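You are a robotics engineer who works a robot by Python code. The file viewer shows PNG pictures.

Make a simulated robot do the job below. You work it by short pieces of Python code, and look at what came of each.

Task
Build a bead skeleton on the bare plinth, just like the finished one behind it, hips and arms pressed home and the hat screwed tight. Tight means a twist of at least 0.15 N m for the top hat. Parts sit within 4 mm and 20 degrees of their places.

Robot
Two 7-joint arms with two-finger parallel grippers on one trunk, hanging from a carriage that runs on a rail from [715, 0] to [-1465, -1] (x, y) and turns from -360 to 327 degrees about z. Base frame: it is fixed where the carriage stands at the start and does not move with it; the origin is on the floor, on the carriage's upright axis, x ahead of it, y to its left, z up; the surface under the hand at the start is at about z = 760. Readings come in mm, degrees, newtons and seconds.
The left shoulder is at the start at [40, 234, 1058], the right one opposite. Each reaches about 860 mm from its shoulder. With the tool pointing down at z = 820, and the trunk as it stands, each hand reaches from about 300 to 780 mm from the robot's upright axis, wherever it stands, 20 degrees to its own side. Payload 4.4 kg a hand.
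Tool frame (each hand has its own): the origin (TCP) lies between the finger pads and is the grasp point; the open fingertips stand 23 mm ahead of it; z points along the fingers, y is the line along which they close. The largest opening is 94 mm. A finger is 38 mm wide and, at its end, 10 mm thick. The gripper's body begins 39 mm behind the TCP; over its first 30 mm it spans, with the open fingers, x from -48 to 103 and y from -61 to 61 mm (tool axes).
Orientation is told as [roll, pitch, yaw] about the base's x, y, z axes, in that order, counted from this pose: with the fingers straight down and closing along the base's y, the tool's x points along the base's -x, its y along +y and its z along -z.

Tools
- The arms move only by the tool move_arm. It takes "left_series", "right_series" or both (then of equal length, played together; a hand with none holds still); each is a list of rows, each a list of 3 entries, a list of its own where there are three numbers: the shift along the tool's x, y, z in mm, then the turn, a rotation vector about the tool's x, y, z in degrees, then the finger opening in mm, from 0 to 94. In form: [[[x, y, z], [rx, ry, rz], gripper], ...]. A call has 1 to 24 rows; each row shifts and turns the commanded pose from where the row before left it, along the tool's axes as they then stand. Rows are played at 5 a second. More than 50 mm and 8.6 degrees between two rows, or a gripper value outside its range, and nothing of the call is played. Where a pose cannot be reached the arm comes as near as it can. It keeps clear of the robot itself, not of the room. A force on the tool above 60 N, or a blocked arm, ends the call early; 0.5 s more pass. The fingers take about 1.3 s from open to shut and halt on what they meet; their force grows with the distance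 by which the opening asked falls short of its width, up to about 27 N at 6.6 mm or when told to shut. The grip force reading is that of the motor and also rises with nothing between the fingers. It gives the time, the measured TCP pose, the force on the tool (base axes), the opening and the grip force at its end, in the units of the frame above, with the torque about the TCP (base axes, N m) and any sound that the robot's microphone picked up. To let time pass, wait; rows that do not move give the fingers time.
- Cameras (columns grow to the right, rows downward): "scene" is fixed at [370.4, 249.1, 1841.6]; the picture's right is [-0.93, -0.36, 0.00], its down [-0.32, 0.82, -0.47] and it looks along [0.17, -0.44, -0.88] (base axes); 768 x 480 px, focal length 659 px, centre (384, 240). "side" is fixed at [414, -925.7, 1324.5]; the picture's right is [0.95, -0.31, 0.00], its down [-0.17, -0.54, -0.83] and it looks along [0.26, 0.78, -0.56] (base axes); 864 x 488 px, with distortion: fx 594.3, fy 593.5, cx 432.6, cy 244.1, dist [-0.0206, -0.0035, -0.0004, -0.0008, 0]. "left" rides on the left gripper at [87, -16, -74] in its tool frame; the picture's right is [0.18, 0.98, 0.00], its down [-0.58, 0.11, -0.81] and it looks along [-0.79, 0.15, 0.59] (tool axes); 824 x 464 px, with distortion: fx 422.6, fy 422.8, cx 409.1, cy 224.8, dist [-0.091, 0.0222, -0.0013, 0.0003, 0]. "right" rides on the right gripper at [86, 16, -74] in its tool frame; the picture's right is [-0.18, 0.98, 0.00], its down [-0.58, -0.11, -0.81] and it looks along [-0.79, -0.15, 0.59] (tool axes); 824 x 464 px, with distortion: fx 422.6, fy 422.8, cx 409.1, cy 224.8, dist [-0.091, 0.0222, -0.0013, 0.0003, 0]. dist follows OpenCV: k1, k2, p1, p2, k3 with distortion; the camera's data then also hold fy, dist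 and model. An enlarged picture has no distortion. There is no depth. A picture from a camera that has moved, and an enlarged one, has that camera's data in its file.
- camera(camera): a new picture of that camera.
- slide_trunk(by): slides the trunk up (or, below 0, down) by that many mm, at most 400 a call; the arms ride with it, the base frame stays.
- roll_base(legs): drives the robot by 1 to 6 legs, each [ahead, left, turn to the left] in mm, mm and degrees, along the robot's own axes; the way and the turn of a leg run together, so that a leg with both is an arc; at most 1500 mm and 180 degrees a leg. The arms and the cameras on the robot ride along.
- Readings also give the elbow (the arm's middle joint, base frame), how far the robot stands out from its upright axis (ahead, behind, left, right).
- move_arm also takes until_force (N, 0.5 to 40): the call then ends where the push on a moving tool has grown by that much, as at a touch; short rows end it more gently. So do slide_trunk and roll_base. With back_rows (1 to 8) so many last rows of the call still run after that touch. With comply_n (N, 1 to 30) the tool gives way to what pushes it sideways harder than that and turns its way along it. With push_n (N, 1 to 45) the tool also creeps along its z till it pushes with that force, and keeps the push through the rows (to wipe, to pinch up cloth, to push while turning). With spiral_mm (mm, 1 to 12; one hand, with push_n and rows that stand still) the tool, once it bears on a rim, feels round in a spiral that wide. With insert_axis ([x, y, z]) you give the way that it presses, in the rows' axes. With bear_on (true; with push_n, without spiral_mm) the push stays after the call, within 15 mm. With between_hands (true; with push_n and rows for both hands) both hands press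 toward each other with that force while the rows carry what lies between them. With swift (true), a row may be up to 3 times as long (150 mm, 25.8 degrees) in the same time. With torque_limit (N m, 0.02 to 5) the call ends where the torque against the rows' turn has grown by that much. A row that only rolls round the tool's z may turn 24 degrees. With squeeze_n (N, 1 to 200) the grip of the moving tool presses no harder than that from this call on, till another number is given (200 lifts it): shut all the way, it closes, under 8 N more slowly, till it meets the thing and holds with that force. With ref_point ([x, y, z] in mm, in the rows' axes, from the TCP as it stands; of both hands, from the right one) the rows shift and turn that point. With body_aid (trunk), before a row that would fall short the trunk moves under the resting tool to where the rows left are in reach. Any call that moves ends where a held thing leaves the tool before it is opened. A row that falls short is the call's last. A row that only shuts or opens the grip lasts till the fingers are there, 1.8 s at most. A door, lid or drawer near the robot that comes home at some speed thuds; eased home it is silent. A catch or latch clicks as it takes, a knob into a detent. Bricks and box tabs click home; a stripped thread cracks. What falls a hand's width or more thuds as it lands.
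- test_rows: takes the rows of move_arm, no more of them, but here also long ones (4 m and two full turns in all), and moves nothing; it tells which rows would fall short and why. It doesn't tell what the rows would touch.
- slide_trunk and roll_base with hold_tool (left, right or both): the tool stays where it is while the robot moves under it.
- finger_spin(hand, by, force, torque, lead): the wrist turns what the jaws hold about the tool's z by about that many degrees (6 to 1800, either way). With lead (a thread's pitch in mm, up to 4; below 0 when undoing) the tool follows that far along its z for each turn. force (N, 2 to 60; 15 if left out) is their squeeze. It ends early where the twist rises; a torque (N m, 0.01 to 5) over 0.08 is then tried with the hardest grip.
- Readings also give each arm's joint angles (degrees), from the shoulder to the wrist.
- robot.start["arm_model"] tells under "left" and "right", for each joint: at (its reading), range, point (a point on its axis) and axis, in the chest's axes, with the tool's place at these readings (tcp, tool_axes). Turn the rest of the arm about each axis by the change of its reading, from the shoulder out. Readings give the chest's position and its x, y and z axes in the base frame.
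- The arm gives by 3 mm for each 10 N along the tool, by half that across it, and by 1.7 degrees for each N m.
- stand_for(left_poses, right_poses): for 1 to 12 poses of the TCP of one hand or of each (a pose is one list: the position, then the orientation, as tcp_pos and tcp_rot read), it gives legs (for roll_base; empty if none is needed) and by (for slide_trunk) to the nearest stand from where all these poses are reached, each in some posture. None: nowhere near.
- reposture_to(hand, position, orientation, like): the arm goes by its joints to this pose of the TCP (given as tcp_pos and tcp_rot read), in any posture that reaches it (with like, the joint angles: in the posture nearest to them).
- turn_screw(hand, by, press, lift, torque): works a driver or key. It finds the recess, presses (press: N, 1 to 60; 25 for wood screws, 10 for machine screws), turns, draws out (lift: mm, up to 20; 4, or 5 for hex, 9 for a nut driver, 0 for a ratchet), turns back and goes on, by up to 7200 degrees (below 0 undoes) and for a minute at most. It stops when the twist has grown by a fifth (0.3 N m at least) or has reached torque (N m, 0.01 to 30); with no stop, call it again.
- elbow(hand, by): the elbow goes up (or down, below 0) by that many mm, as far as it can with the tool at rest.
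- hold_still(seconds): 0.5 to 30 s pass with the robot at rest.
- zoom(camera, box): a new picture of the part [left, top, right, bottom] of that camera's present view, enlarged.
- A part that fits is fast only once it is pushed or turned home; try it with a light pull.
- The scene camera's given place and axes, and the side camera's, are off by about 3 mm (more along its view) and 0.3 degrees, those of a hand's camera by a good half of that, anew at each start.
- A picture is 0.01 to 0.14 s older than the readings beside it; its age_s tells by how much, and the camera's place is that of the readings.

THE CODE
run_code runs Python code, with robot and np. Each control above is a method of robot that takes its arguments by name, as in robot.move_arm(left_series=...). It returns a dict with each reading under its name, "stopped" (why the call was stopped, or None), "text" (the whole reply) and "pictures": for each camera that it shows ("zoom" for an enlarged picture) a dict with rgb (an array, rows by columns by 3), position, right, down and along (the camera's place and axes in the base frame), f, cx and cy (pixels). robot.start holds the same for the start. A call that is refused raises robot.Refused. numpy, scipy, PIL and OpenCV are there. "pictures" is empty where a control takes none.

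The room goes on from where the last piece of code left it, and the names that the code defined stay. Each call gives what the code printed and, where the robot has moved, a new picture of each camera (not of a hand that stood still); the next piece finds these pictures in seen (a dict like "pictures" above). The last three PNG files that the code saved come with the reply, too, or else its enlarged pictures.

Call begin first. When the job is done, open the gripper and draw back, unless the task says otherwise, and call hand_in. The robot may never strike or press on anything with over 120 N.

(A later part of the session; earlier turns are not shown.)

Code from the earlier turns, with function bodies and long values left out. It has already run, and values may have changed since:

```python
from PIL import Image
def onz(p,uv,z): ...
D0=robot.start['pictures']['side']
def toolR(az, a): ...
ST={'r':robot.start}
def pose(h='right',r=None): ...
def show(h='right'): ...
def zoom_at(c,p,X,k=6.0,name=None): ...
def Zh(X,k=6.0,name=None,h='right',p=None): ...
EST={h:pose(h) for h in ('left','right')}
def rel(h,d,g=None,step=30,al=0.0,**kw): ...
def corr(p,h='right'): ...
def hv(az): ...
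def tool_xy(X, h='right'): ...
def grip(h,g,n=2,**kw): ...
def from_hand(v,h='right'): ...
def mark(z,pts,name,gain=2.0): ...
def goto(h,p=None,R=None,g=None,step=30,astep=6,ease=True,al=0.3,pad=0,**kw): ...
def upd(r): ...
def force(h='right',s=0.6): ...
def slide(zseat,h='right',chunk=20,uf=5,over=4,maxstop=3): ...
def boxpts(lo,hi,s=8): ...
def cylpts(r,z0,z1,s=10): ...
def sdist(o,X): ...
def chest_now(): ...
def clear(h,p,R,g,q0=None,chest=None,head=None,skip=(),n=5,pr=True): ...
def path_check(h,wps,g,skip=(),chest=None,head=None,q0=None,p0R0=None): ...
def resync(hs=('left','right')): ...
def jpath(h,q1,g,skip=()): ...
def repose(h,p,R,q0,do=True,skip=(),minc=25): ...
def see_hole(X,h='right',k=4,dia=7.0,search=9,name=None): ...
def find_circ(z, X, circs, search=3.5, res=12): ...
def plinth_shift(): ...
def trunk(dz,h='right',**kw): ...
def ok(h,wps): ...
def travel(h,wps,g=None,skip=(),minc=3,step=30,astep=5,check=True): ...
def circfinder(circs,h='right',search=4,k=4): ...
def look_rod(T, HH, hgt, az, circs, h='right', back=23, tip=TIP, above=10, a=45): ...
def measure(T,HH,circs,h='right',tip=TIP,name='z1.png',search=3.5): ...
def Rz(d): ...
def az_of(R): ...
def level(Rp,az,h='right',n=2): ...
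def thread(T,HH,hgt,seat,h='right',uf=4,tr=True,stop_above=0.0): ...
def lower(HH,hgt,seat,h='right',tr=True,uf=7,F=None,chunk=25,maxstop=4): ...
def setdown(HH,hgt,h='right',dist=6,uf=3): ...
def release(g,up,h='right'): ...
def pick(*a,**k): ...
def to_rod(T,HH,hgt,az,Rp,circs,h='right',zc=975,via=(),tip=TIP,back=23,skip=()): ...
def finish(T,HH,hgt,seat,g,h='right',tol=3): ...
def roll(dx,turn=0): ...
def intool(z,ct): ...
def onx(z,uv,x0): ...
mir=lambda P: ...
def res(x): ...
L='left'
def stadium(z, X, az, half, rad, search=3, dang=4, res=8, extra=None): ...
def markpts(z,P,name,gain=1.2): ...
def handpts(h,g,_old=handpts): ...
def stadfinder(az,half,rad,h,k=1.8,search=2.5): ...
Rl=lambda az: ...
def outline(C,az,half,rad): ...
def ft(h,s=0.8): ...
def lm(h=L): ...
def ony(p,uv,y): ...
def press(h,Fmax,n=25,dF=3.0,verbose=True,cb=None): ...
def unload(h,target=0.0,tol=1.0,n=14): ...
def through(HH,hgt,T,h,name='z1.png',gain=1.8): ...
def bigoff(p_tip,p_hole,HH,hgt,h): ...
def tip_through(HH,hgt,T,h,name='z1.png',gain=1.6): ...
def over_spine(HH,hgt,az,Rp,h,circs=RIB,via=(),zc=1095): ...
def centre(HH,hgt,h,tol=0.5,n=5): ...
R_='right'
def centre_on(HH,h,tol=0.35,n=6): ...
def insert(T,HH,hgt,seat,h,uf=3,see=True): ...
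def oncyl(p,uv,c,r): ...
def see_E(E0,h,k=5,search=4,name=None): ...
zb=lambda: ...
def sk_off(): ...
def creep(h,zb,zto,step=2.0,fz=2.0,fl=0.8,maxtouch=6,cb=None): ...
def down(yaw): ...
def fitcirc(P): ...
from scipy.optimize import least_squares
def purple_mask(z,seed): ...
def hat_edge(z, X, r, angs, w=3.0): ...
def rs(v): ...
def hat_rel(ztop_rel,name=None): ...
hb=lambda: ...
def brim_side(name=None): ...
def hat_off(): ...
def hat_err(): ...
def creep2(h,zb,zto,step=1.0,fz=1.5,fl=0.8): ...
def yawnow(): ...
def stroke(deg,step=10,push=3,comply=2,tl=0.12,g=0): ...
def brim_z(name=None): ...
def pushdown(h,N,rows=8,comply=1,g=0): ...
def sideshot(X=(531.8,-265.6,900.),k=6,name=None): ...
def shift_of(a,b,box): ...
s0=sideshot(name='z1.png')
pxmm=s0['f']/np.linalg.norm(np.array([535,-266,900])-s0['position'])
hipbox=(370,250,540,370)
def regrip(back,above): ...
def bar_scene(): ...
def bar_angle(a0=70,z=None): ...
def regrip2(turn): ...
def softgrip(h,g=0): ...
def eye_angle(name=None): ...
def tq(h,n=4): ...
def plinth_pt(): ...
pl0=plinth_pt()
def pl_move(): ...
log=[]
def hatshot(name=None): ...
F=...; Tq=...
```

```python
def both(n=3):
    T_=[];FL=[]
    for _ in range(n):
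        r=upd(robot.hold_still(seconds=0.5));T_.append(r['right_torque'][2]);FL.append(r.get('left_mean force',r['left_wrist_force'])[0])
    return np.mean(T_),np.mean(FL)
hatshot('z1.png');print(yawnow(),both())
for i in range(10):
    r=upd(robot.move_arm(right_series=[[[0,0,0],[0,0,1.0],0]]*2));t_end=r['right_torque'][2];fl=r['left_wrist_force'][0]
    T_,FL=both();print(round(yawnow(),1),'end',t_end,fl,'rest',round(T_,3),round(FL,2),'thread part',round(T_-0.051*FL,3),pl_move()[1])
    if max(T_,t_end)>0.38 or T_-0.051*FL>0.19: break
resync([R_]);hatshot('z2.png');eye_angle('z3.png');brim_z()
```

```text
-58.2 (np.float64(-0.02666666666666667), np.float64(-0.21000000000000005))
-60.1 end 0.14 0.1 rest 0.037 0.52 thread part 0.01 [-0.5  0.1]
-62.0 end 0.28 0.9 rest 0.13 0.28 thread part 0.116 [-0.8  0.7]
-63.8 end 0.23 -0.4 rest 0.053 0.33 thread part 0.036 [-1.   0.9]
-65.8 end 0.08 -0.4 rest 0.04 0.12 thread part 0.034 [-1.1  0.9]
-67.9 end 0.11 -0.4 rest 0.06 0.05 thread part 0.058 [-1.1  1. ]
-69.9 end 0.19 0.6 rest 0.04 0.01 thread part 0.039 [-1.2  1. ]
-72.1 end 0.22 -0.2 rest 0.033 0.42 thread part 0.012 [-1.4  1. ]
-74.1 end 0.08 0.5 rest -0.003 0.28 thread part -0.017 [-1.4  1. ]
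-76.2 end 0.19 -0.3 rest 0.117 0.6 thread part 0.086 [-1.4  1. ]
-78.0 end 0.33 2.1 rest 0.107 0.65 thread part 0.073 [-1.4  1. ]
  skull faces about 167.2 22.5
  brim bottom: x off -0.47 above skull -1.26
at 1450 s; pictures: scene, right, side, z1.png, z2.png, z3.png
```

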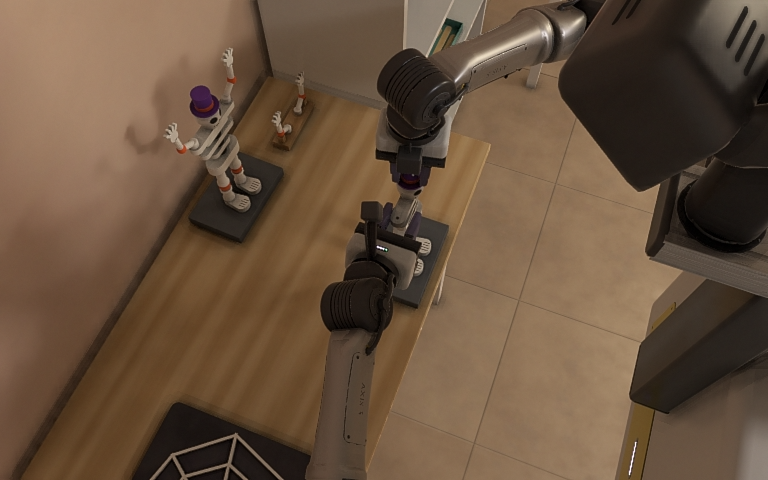

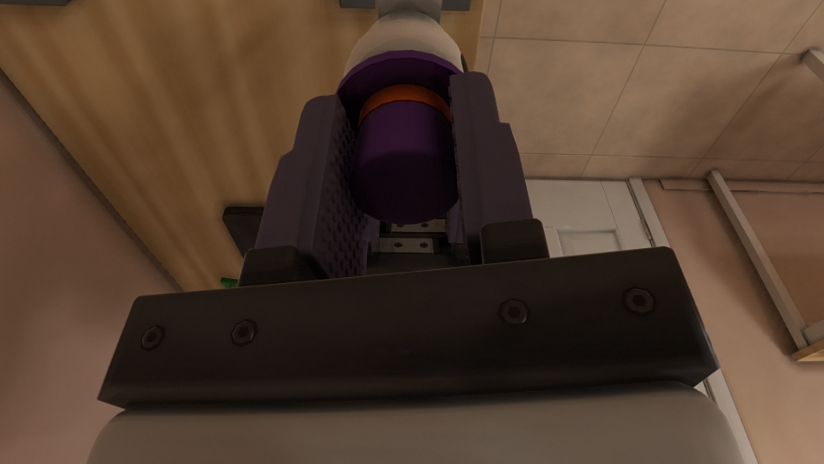

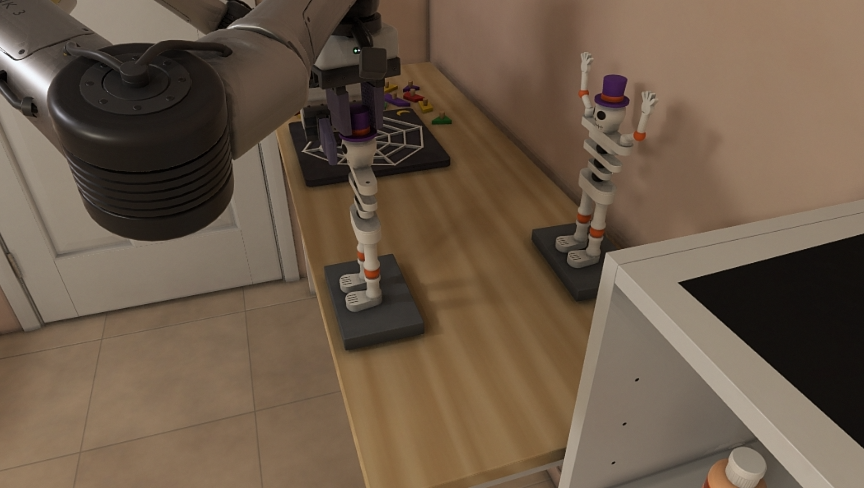

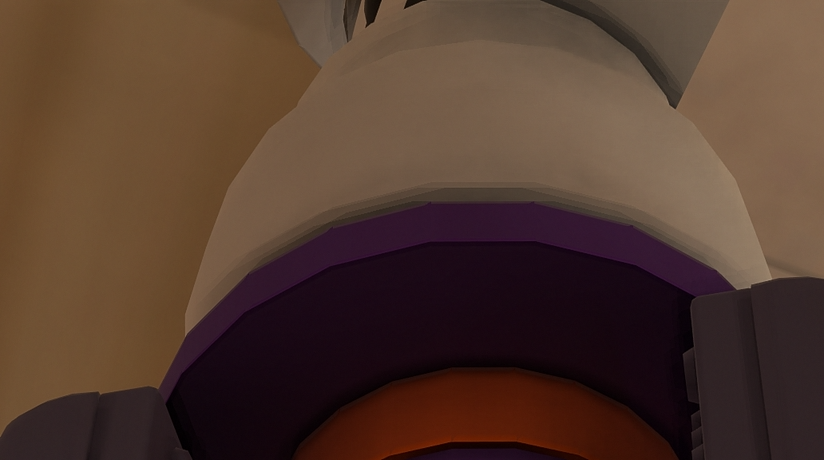

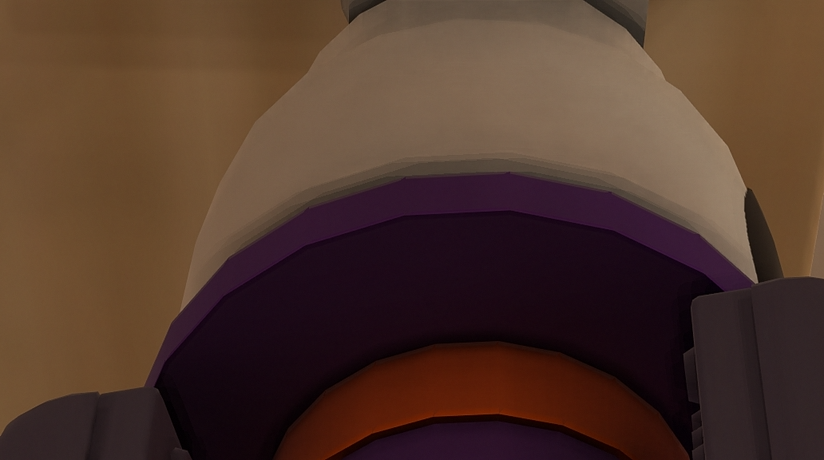

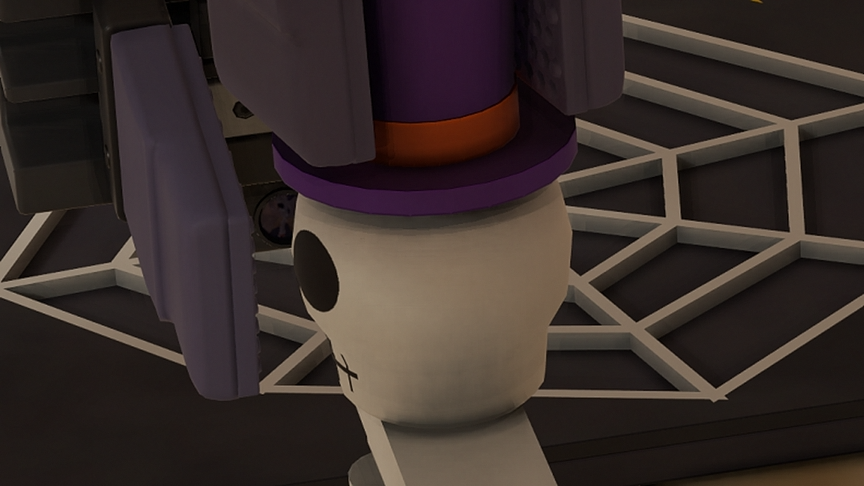

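```python
def hat_phase(name=None):
    P,R=EST[R_];yw=np.degrees(np.arctan2(R[1,0],R[0,0]));z=hatshot(name);X=P+[0,0,-33.]
    X[:2]-=2.6*R[:2,0]
    for k in range(2):
        e=hat_edge(z,X,22.9,yw+np.arange(-42,42,0.7),w=4.0 if k==0 else 1.5);Q=np.array([onz(z,tuple(u),X[2]) for u in e])
        s=least_squares(lambda v:np.hypot(*(Q[:,:2]-v).T)-22.9,X[:2],loss='soft_l1',f_scale=0.15);X[:2]=s.x
    best=None
    for ph in np.arange(0,15,0.25):
        def f(v):
            d=Q[:,:2]-v[:2];th=np.degrees(np.arctan2(d[:,1],d[:,0]))-yw;a=np.radians((th-ph)%15-7.5)
            return np.hypot(*d.T)-v[2]*np.cos(np.radians(7.5))/np.cos(a)
        s=least_squares(f,np.r_[X[:2],23.],loss='soft_l1',f_scale=0.05)
        if best is None or s.cost<best[1]: best=(ph,s.cost,s.x)
    return best[0],(best[0]+yw)%15,Rz(-yw)[:2,:2]@(best[2][:2]-P[:2]),len(e)
def plinth_ang(name=None):
    z=zoom_at('side',D0,np.array([535,-330,780.]),5,name)
    return shift_of(pl0,z,(235,305,285,380)).round(1),shift_of(pl0,z,(610,215,650,295)).round(1)
print(hat_phase(),plinth_ang('z1.png'))
for i in range(4):
    r=upd(robot.move_arm(right_series=[[[0,0,0],[0,0,1.0],0]]*2));t_end=r['right_torque'][2];fl=r['left_wrist_force'][0];resync([R_])
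    T_,FL=both(2);print(round(yawnow(),1),'end',t_end,fl,'rest',round(T_,3),round(FL,2),'phase in hand / in room',hat_phase(),plinth_ang())
    if t_end>0.4: break
```

```text
(np.float64(0.25), np.float64(12.249999999999986), array([-1.5 ,  0.21]), 121) (array([-2.4,  0.7], dtype=float32), array([-2.6,  1.6], dtype=float32))
-79.9 end 0.34 1.4 rest 0.17 0.25 phase in hand / in room (np.float64(2.0), np.float64(12.700000000000003), array([-1.23,  0.28]), 121) (array([-3. ,  0.6], dtype=float32), array([-2.6,  1.9], dtype=float32))
-82.2 end 0.26 -0.1 rest 0.085 0.03 phase in hand / in room (np.float64(4.25), np.float64(12.550000000000011), array([-0.96,  0.25]), 121) (array([-3.1,  0.6], dtype=float32), array([-2.7,  2. ], dtype=float32))
-84.1 end 0.26 -0.7 rest 0.11 0.1 phase in hand / in room (np.float64(6.0), np.float64(12.499999999999986), array([-0.74,  0.26]), 121) (array([-3.1,  0.6], dtype=float32), array([-2.7,  2. ], dtype=float32))
-86.0 end 0.23 0.2 rest 0.06 0.5 phase in hand / in room (np.float64(8.0), np.float64(12.700000000000003), array([-0.54,  0.22]), 121) (array([-3.1,  0.6], dtype=float32), array([-2.7,  2. ], dtype=float32))
at 1458 s; pictures: scene, right, side, z1.png
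```

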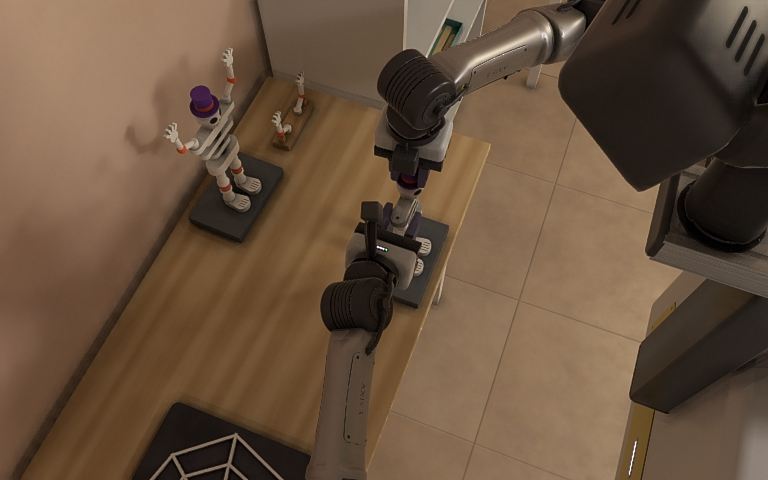

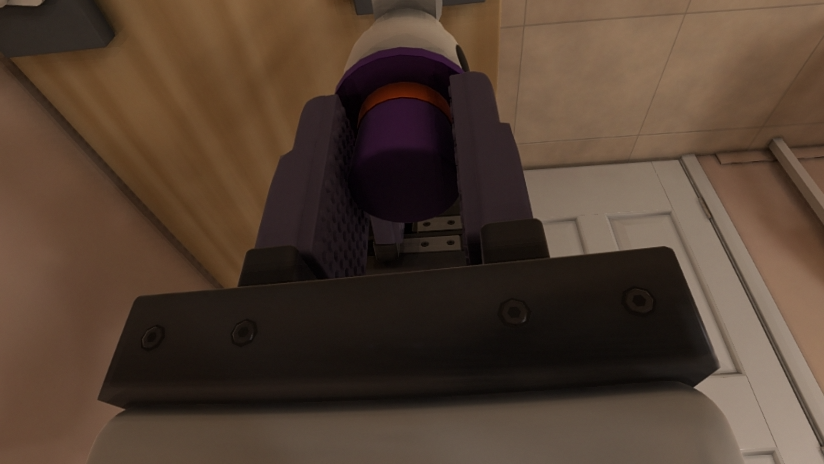

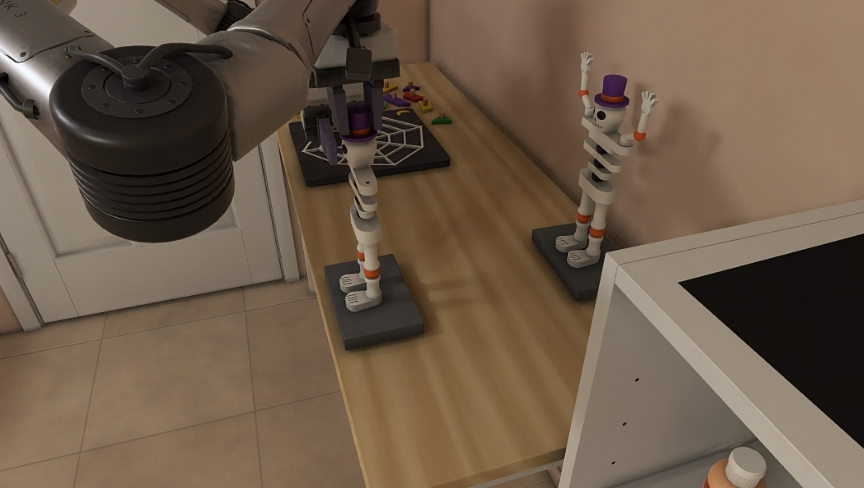

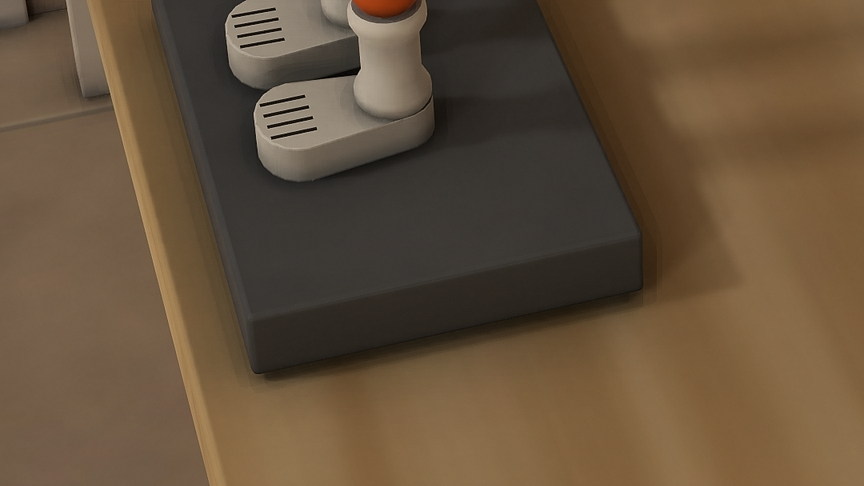

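```python
regrip2(-60);softgrip(R_)
ph0=hat_phase();print(ph0,both(2));cum=0;prev=ph0[1]
def step_log(d,n=2):
    global cum,prev
    r=upd(robot.move_arm(right_series=[[[0,0,0],[0,0,d/n],0]]*n));t_end=r['right_torque'][2];fl=r['left_wrist_force'][0];resync([R_])
    T_,FL=both(2);ph=hat_phase();cum+=-((ph[1]-prev+7.5)%15-7.5);prev=ph[1]
    print('wrist',round(yawnow(),1),'hat cw',round(cum,1),'end',t_end,fl,'rest',round(T_,3),round(FL,2),'in hand',ph[2].round(1),'bar',bar_scene()[0]);return t_end,T_,FL
for i in range(7):
    step_log(-2.0)
    if cum<-9: break
```

```text
!! heard: snap
  hat off tool axis [-1.94  2.74] r 15.52 23
   in tool [-0.25  1.15]
  hat off tool axis [-1.72  1.58] r 15.31 33
   in tool [0.46 0.2 ]
  gripped [ 529.8 -265.6 1062.7] [-0.46 -0.01  0.14] [ 0.02 -0.01 -0.02] 29.3 24.9
(np.float64(8.5), np.float64(12.19999999999997), array([-0.7,  0.1]), 121) (np.float64(0.005), np.float64(0.04999999999999999))
wrist -24.3 hat cw -0.9 end -0.15 0.2 rest -0.025 -0.12 in hand [-0.7  0.1] bar [ 529.83 -216.58]
wrist -22.5 hat cw -2.4 end -0.17 0.7 rest -0.005 -0.24 in hand [-0.8  0.1] bar [ 528.92 -216.67]
wrist -20.3 hat cw -3.7 end -0.15 -0.9 rest -0.005 -0.29 in hand [-0.8  0.2] bar [ 527.83 -216.75]
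  !! heard: pop
wrist -18.3 hat cw -5.5 end -0.01 0.5 rest -0.015 0.26 in hand [-0.9  0. ] bar [ 527.17 -216.25]
wrist -16.1 hat cw -7.2 end -0.13 0.9 rest -0.025 0.14 in hand [-0.9  0. ] bar [ 525.42 -215.67]
wrist -14.3 hat cw -8.6 end -0.2 -0.3 rest -0.02 0.11 in hand [-1.  0.] bar [ 524.42 -216.  ]
wrist -12.2 hat cw -10.0 end -0.22 -0.9 rest -0.04 0.1 in hand [-1.  0.] bar [ 523.33 -216.  ]
at 1484 s; pictures: scene, right, side, 2455_zoom.png, 2460_zoom.png, 2461_zoom.png
```

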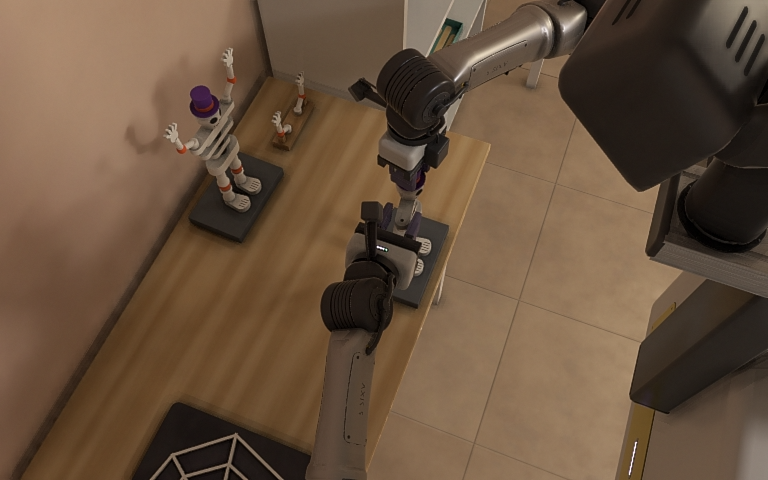

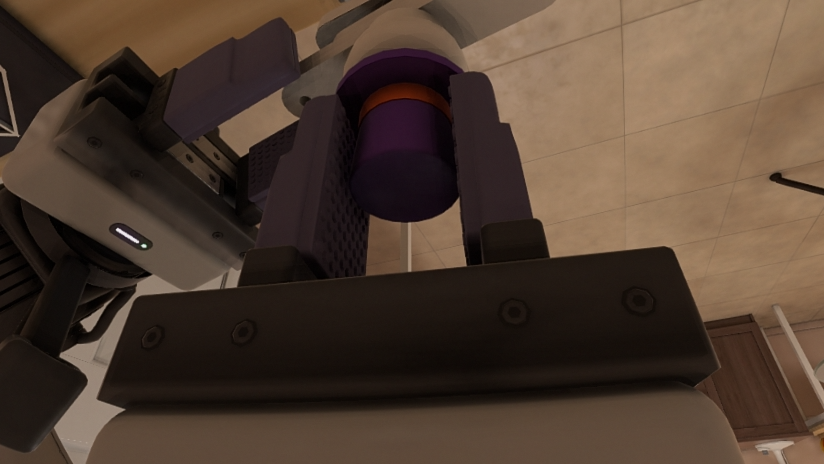

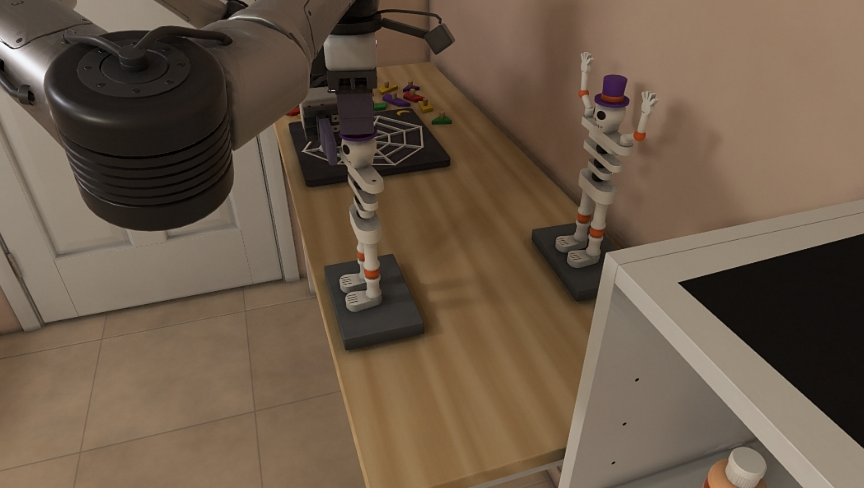

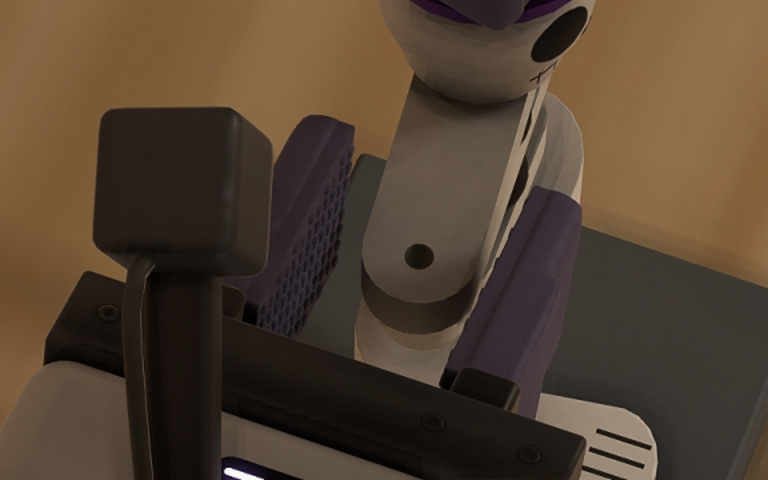

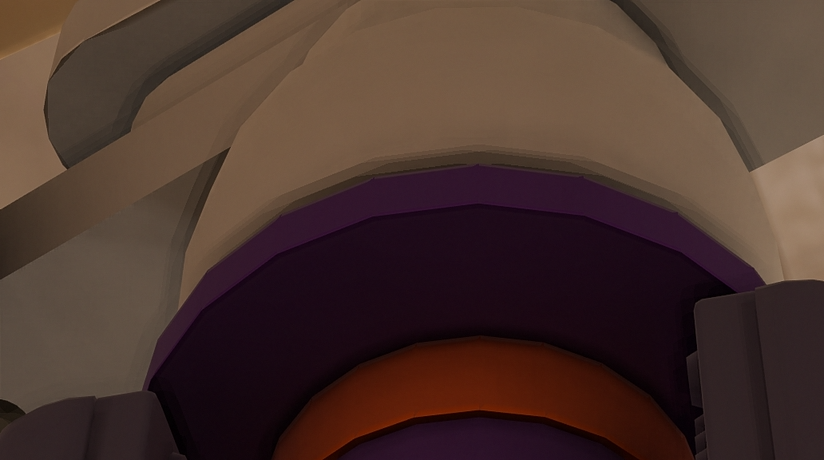

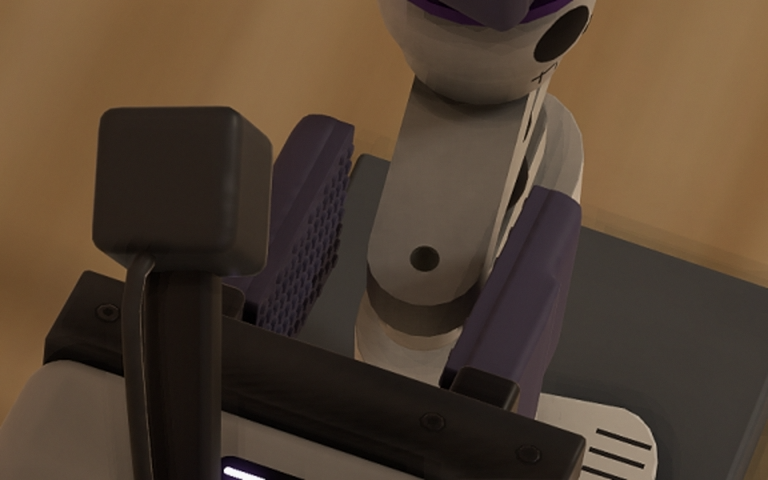

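```python
for i in range(12):
    t_end,T_,FL=step_log(2.0)
    if t_end>0.42: break
print(plinth_ang());eye_angle('z3.png');brim_z()
```

```text
wrist -13.9 hat cw -8.9 end 0.07 0.0 rest 0.04 0.02 in hand [-1.   0.1] bar [ 524.83 -216.42]
wrist -16.1 hat cw -7.4 end 0.25 -0.4 rest 0.065 -0.12 in hand [-1.   0.1] bar [ 526.25 -216.83]
wrist -17.9 hat cw -5.3 end 0.13 0.2 rest 0.06 -0.04 in hand [-1. -0.] bar [ 527.25 -216.08]
wrist -20.0 hat cw -4.1 end 0.28 0.6 rest 0.07 -0.16 in hand [-1.   0.1] bar [ 528.33 -216.17]
wrist -22.1 hat cw -2.4 end 0.29 0.4 rest 0.125 0.01 in hand [-1.1  0.1] bar [ 529.58 -216.17]
wrist -24.1 hat cw -0.6 end 0.18 0.9 rest 0.015 0.18 in hand [-1.1  0.1] bar [ 530.92 -217.17]
wrist -25.8 hat cw -0.4 end 0.27 0.5 rest 0.16 -0.08 in hand [-1.3  0.2] bar [ 530.83 -216.67]
wrist -27.9 hat cw 0.4 end 0.29 1.1 rest 0.245 0.06 in hand [-1.1  0.1] bar [ 530.92 -216.58]
wrist -29.8 hat cw 0.6 end 0.3 0.2 rest 0.26 -0.01 in hand [-1.2  0.1] bar [ 530.92 -216.5 ]
wrist -32.1 hat cw -0.3 end 0.17 0.3 rest 0.095 0.44 in hand [-1.7  0.1] bar [ 530.75 -216.  ]
wrist -33.9 hat cw 0.6 end 0.22 -0.1 rest 0.175 -0.02 in hand [-1.8  0.1] bar [ 530.67 -215.75]
wrist -35.6 hat cw 0.3 end 0.2 0.4 rest 0.185 0.2 in hand [-1.4  0.1] bar [ 530.58 -215.83]
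(array([-3.7,  0.5], dtype=float32), array([-3.1,  2. ], dtype=float32))
  skull faces about 162.2 22.8
  brim bottom: x off -1.0 above skull -0.12
at 1509 s; pictures: scene, right, side, z3.png
```

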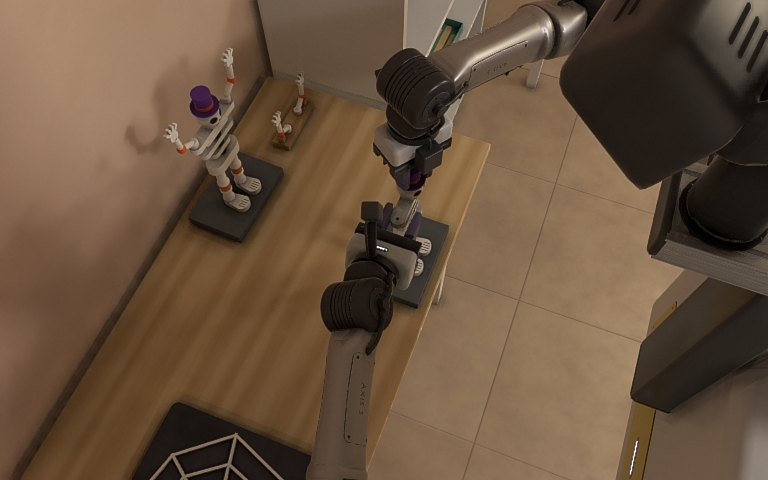

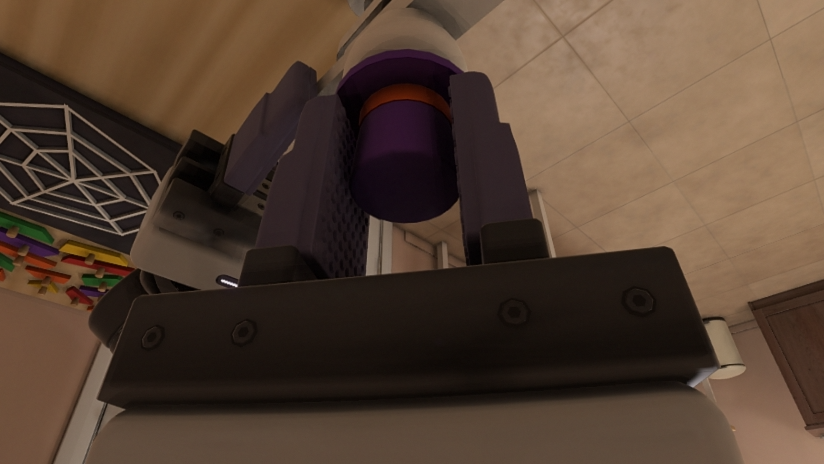

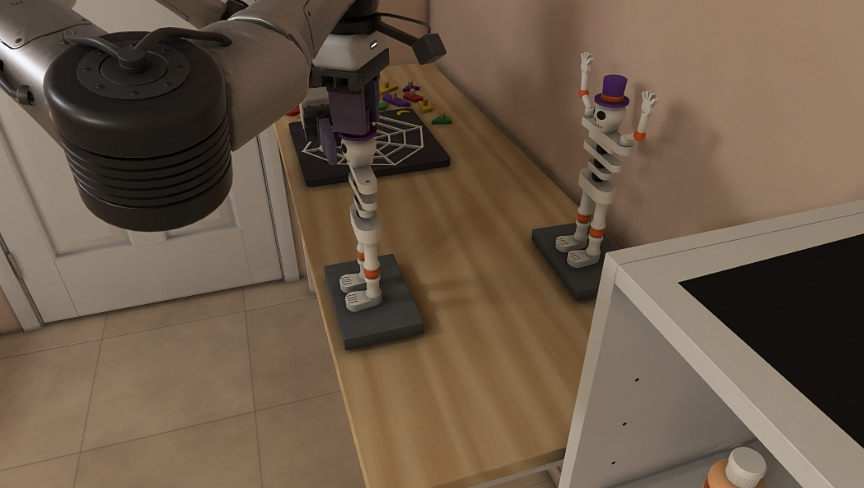

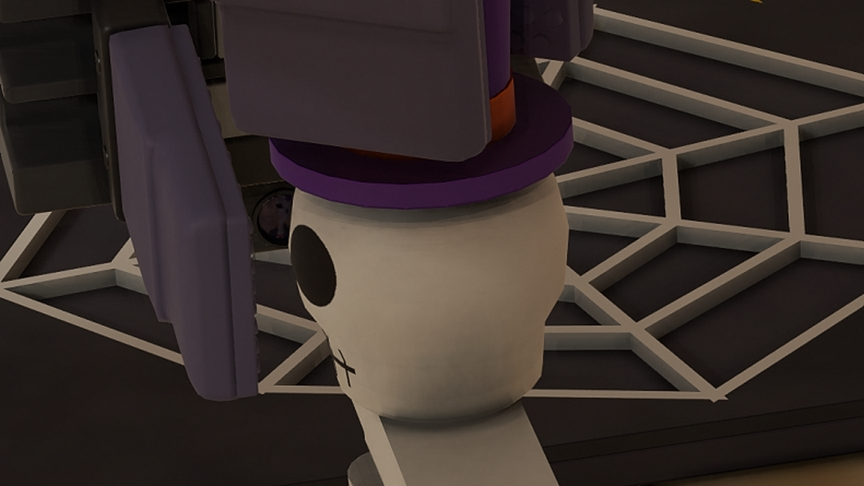

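```python
phT=hat_phase();print(phT)
grip(R_,44,3);grip(L,40,2)
r=rel(L,(3,0,0),step=2,pad=1)
r=rel(L,(0,60,0),step=10,until_force=4)
travel(L,[((560,0,1080),toolR(-80,30))],g=40,skip=('skel',),step=22)
resync([R_]);print(hat_phase())
yw=yawnow();n=10;upd(robot.move_arm(right_series=[[[0,0,0],[0,0,-(180-yw)/n],44]]*n+[[[0,0,0],[0,0,0],44]]*2));resync([R_]);show(R_)
z=Zh(np.array([515,-265.7,1010.]),3.5,'z1.png',R_);zf=z
for s in (1,-1): print(see_E(np.array([531.,-266+50*s,992.]),R_,k=4,search=5))
print(hat_phase())
sn=sideshot(name='z2.png');print('hips vs pressed, unsnapped',shift_of(s0,sn,hipbox)/pxmm)
eye_angle('z3.png');brim_z()
```

```text
(np.float64(2.5), np.float64(11.899999999999991), array([-1.39,  0.08]), 121)
  clear [(92, 'fing-head'), (112, 'fing-spine'), (148, 'body-head'), (161, 'cam-head')]
(np.float64(3.5), np.float64(12.300000000000004), array([-0.4 , -0.29]), 121)
right t 1519.4 pos [530.9, -264.3, 1063.2] rot [0.2, 0.2, 0.0] F [0.2, 0.1, -0.4] T [-0.02, 0.02, 0.0] gap 44.5 gf 0.1 q [67.9, 57.7, -71.1, 121.9, -99.7, 96.0, -118.5] elb [349.5, -534.6, 1193.7]
(array([ 530.83, -215.25,  992.  ]), 22.54595184326172)
(array([ 529.17, -314.  ,  992.  ]), 23.04054069519043)
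(np.float64(12.0), np.float64(12.0), array([-0.4 ,  0.33]), 121)
hips vs pressed, unsnapped [-0.51 -0.11]
  skull faces about 166.2 23.2
  brim bottom: x off -0.38 above skull -0.71
at 1519 s; pictures: scene, right, left, side, z1.png, z2.png, z3.png
```

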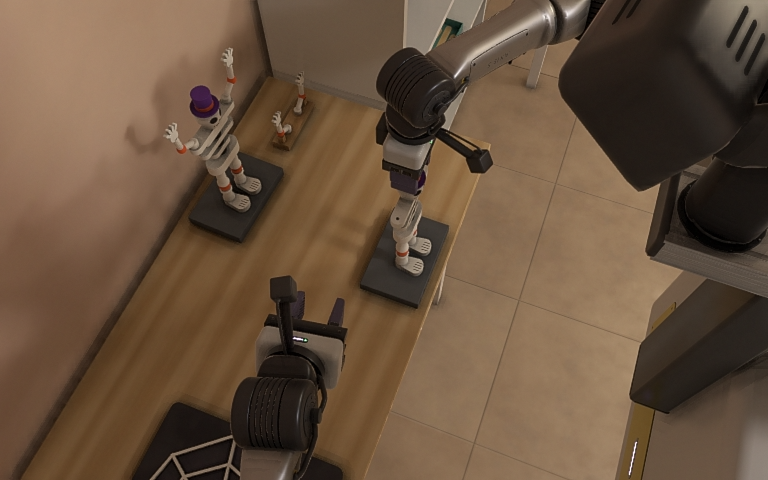

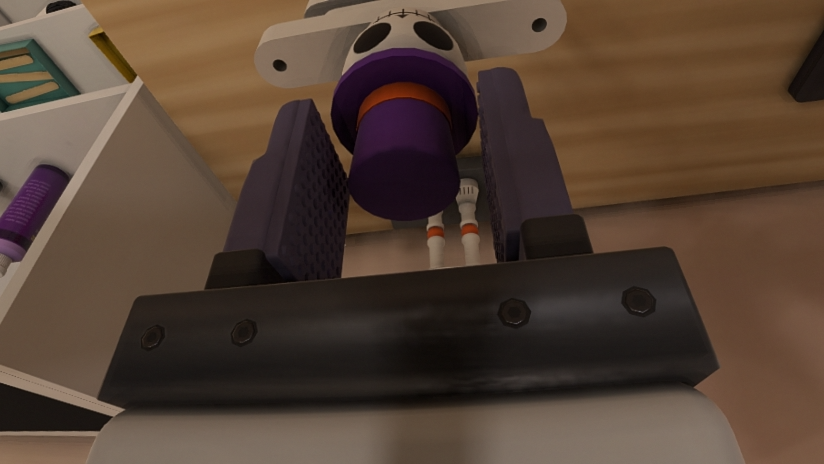

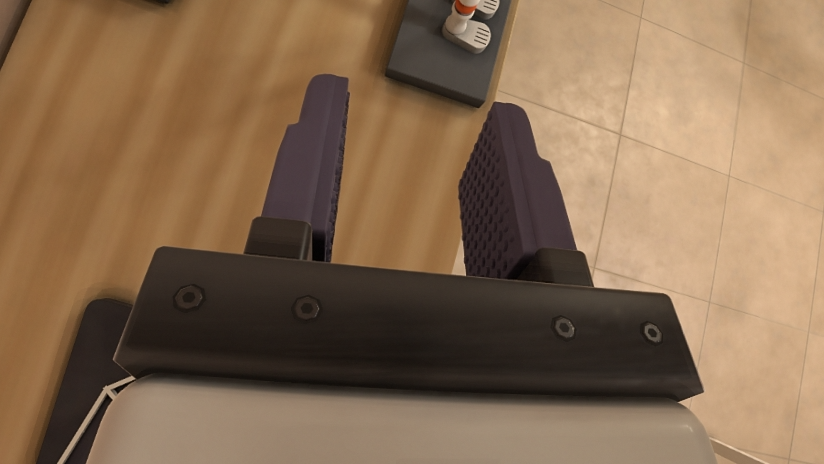

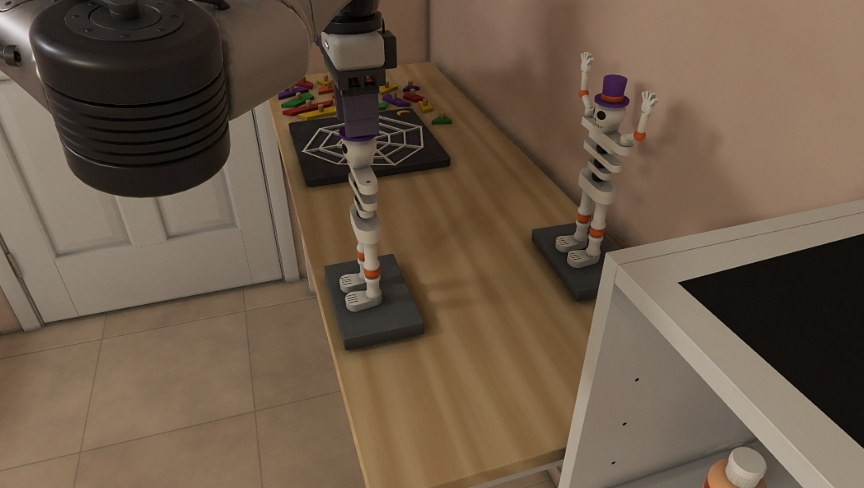

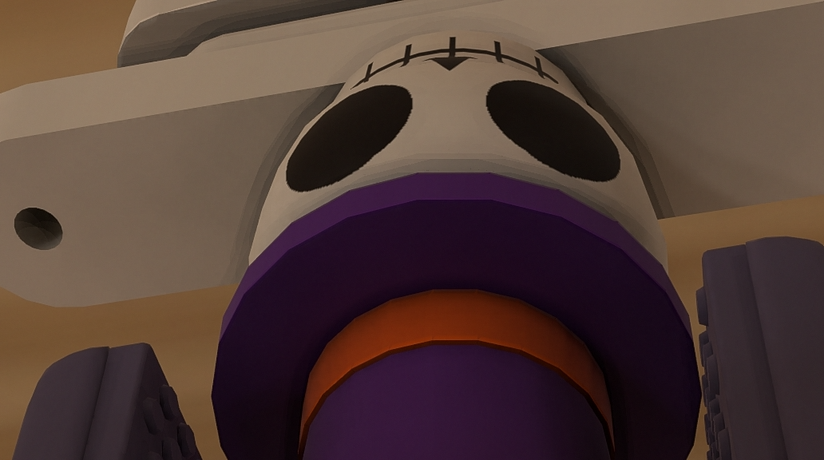

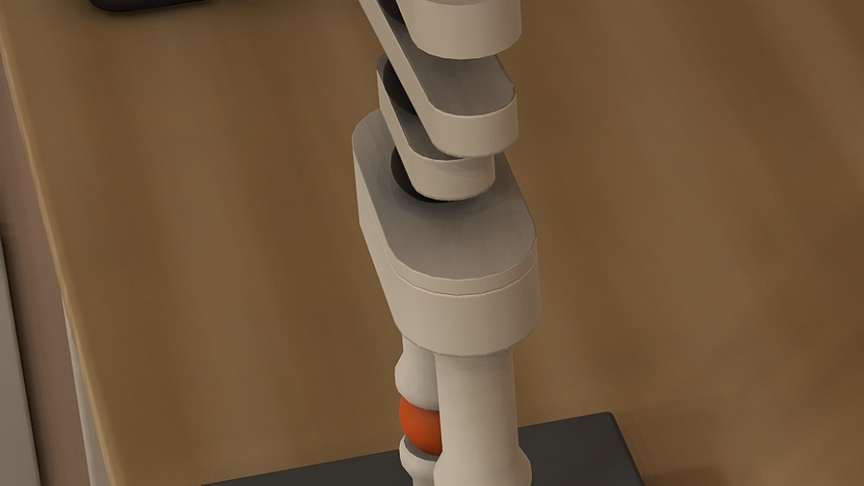

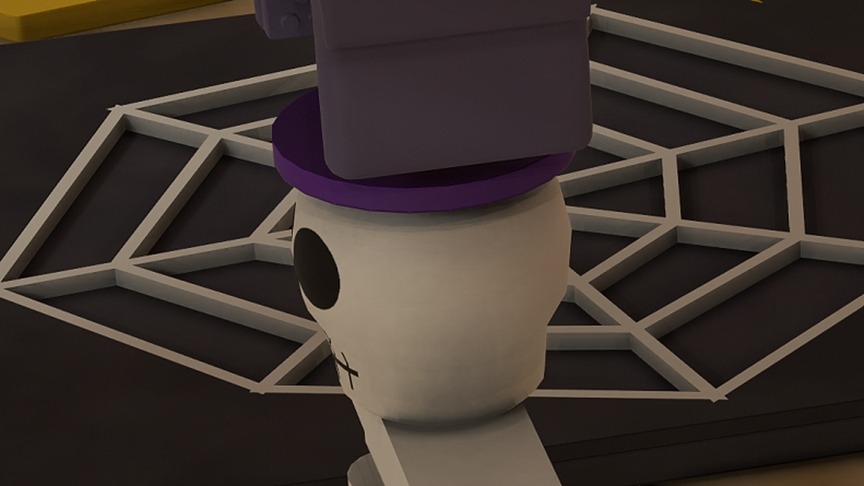

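```python
print(oncyl(zf,(451,63),np.array([530.,-264.6]),20),oncyl(zf,(350,136),np.array([530.,-264.6]),20.5),oncyl(zf,(553,131),np.array([530.,-264.6]),20.5))
trunk(36);grip(R_,0,3);show(R_)
for i in range(25):
    r=trunk(-3 if i<3 else -0.8,R_,until_force=12);F,Tq=ft(R_,0.5)
    if F[2]>0.8:
        s1=sideshot();print(round(EST[R_][0][2],1),F,Tq,'hips',(shift_of(s0,s1,hipbox)/pxmm).round(2))
    if F[2]>8 or 'snap' in r['text']: break
```

```text
(array([ 510.3, -261.2, 1009.6]), np.float64(170.1)) (array([ 510.3, -270.3, 1019.1]), np.float64(196.1)) (array([ 513.5, -252.4, 1018.5]), np.float64(143.5))
right t 1521.9 pos [531.4, -266.7, 1098.4] rot [0.3, 0.0, 0.3] F [-0.1, 0.7, -0.4] T [-0.01, -0.02, 0.01] gap 0.0 gf 21.4 q [69.2, 57.9, -72.3, 121.9, -99.1, 95.6, -118.7] elb [349.5, -537.3, 1234.4]
1084.6 [0.   0.12 0.91] [-0.03 -0.02 -0.01] hips [-0.47 -0.13]
1083.8 [0.09 0.05 2.72] [-0.04  0.02 -0.02] hips [-0.48 -0.1 ]
1083.0 [-0.32  0.31  5.08] [-0.01  0.06  0.01] hips [-0.47 -0.06]
1082.2 [0.   0.21 4.87] [0.01 0.07 0.01] hips [-0.47 -0.07]
1081.4 [-0.76 -0.24  7.37] [0.   0.12 0.02] hips [-0.46  0.  ]
1080.6 [-0.34  0.49  9.84] [0.02 0.13 0.04] hips [-0.48  0.02]
at 1539 s; pictures: scene, right, left, side, 2593_zoom.png, 2596_zoom.png, 2599_zoom.png
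```

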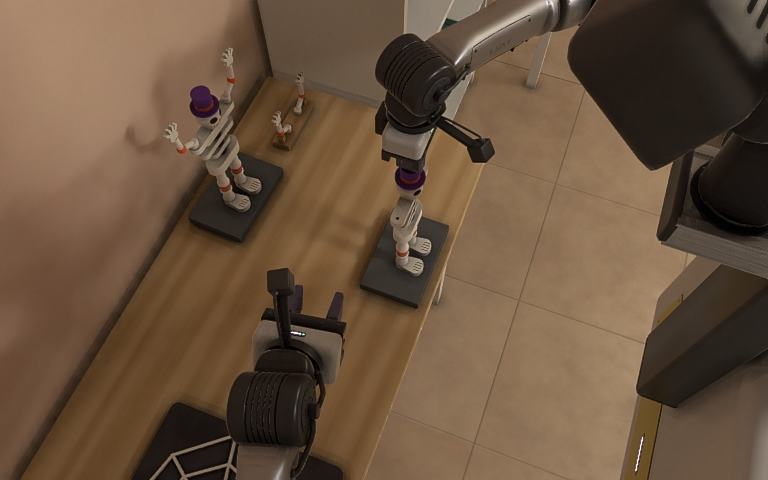

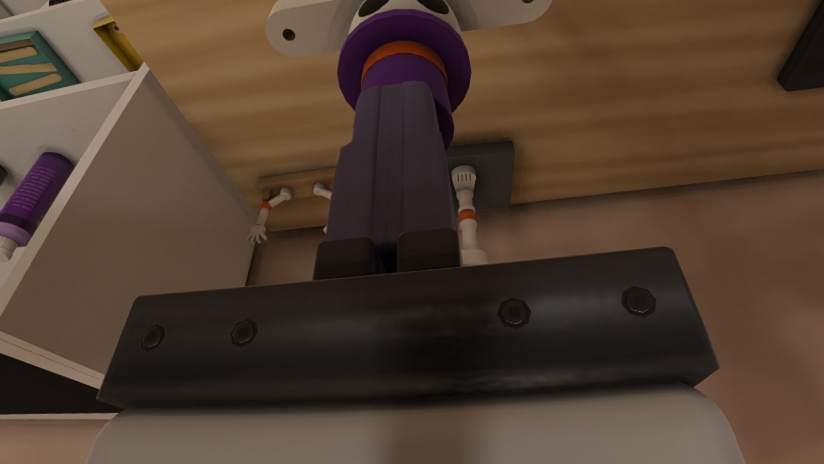

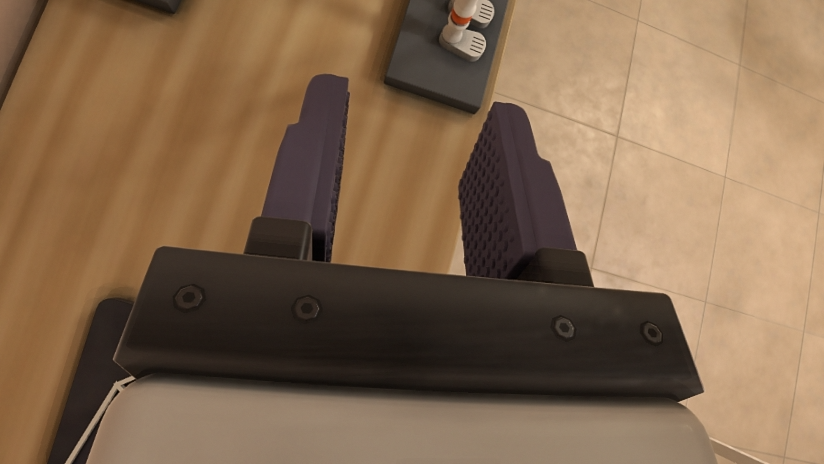

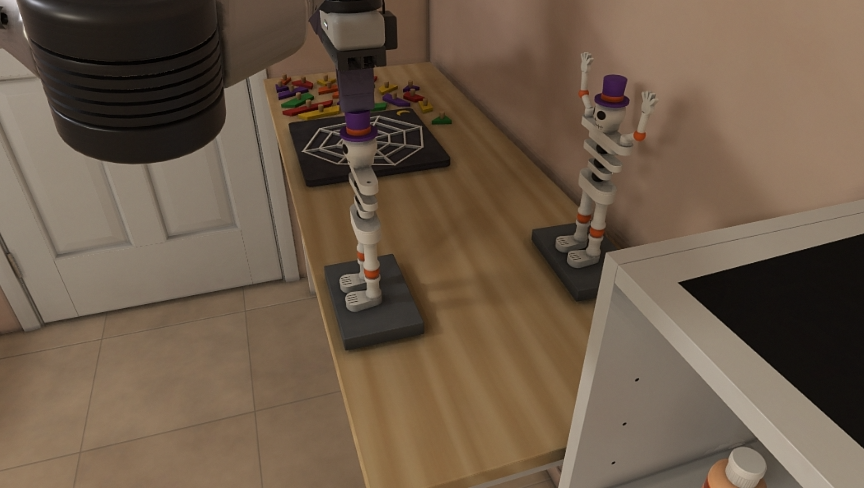

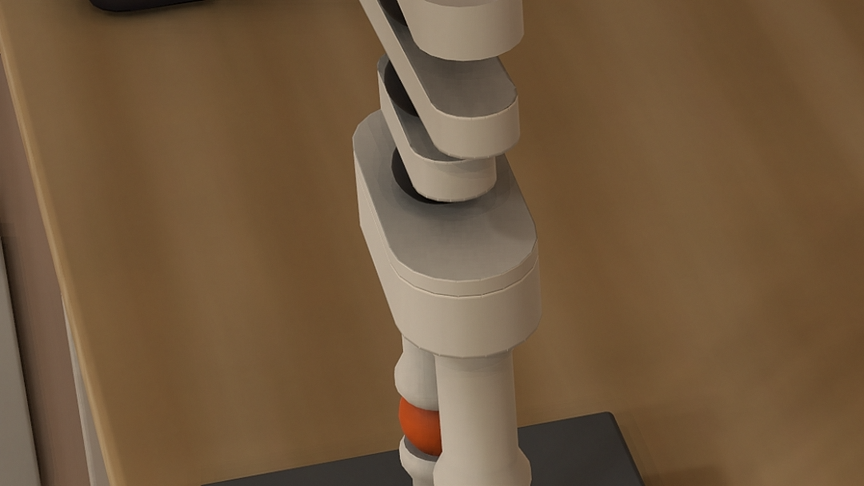

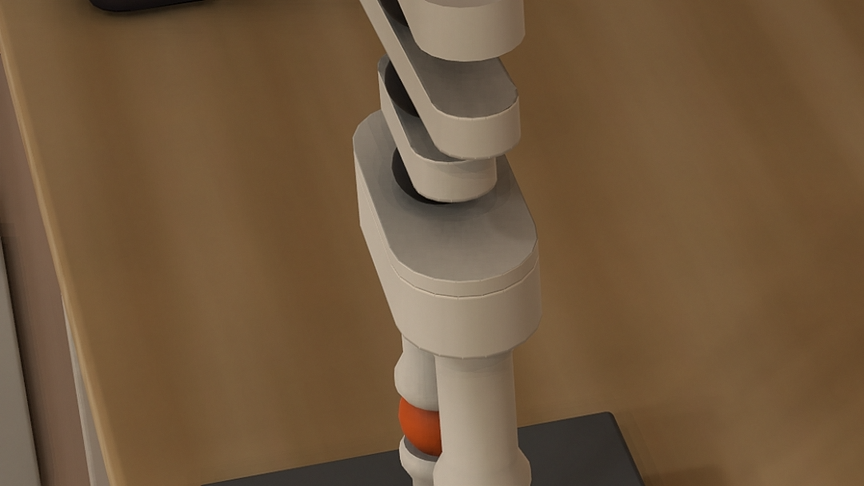

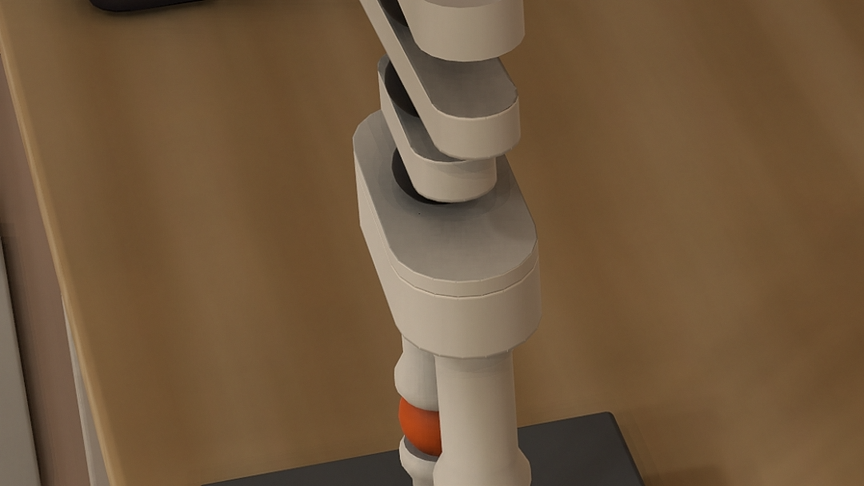

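```python
for i in range(7):
    r=trunk(1.0,R_);F,Tq=ft(R_,0.5);s1=sideshot();print(round(EST[R_][0][2],1),F,'hips',(shift_of(s0,s1,hipbox)/pxmm).round(2))
trunk(12);F,Tq=ft(R_,2.0)
print(ST['r']['text'][-700:])
```

```text
1081.6 [-0.3   0.73  7.44] hips [-0.47  0.  ]
1082.6 [-0.8   0.21  5.15] hips [-0.47 -0.02]
1083.6 [-0.08  0.36  2.84] hips [-0.64  0.01]
1084.6 [ 0.01 -0.16  0.26] hips [-0.64 -0.02]
1085.6 [-0.05  0.11 -0.22] hips [-0.65 -0.07]
1086.6 [ 0.43 -0.32  0.36] hips [-0.65 -0.07]
1087.6 [ 0.08  0.29 -0.24] hips [-0.65 -0.07]
nger_gap: 39.4
left_grasp_force: 0.0
left_joint angles: [56.0, 37.0, -67.3, 117.1, -104.1, 43.0, -11.2]
left_elbow: [410.1, 436.8, 1141.1]
right_tcp_pos: [531.7, -265.7, 1100.0]
right_tcp_rot: [0.3, 0.0, 0.3]
right_wrist_force: [0.2, -0.8, -0.5]
right_mean force: [0.01, 0.06, 0.08]
right_torque: [-0.01, 0.01, 0.0]
right_finger_gap: 0.0
right_grasp_force: 21.0
right_joint angles: [68.9, 57.9, -72.1, 122.0, -99.3, 95.6, -118.7]
right_elbow: [349.1, -538.8, 1234.9]
trunk travel left (down, up): [-525.0, 245.0]
robot x, y, heading: [101.8, -1.5, -0.2]
stands out: [504.0, 94.0, 513.0, 610.0]
chest position: [99.7, 0.7, 1306.8]
chest axes: [[1.0, -0.0042, 0.0], [0.0042, 1.0, 0.0], [0.0, 0.0, 1.0]]
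at 1550 s; pictures: scene, right, left, side, 2615_zoom.png, 2618_zoom.png, 2621_zoom.png
```

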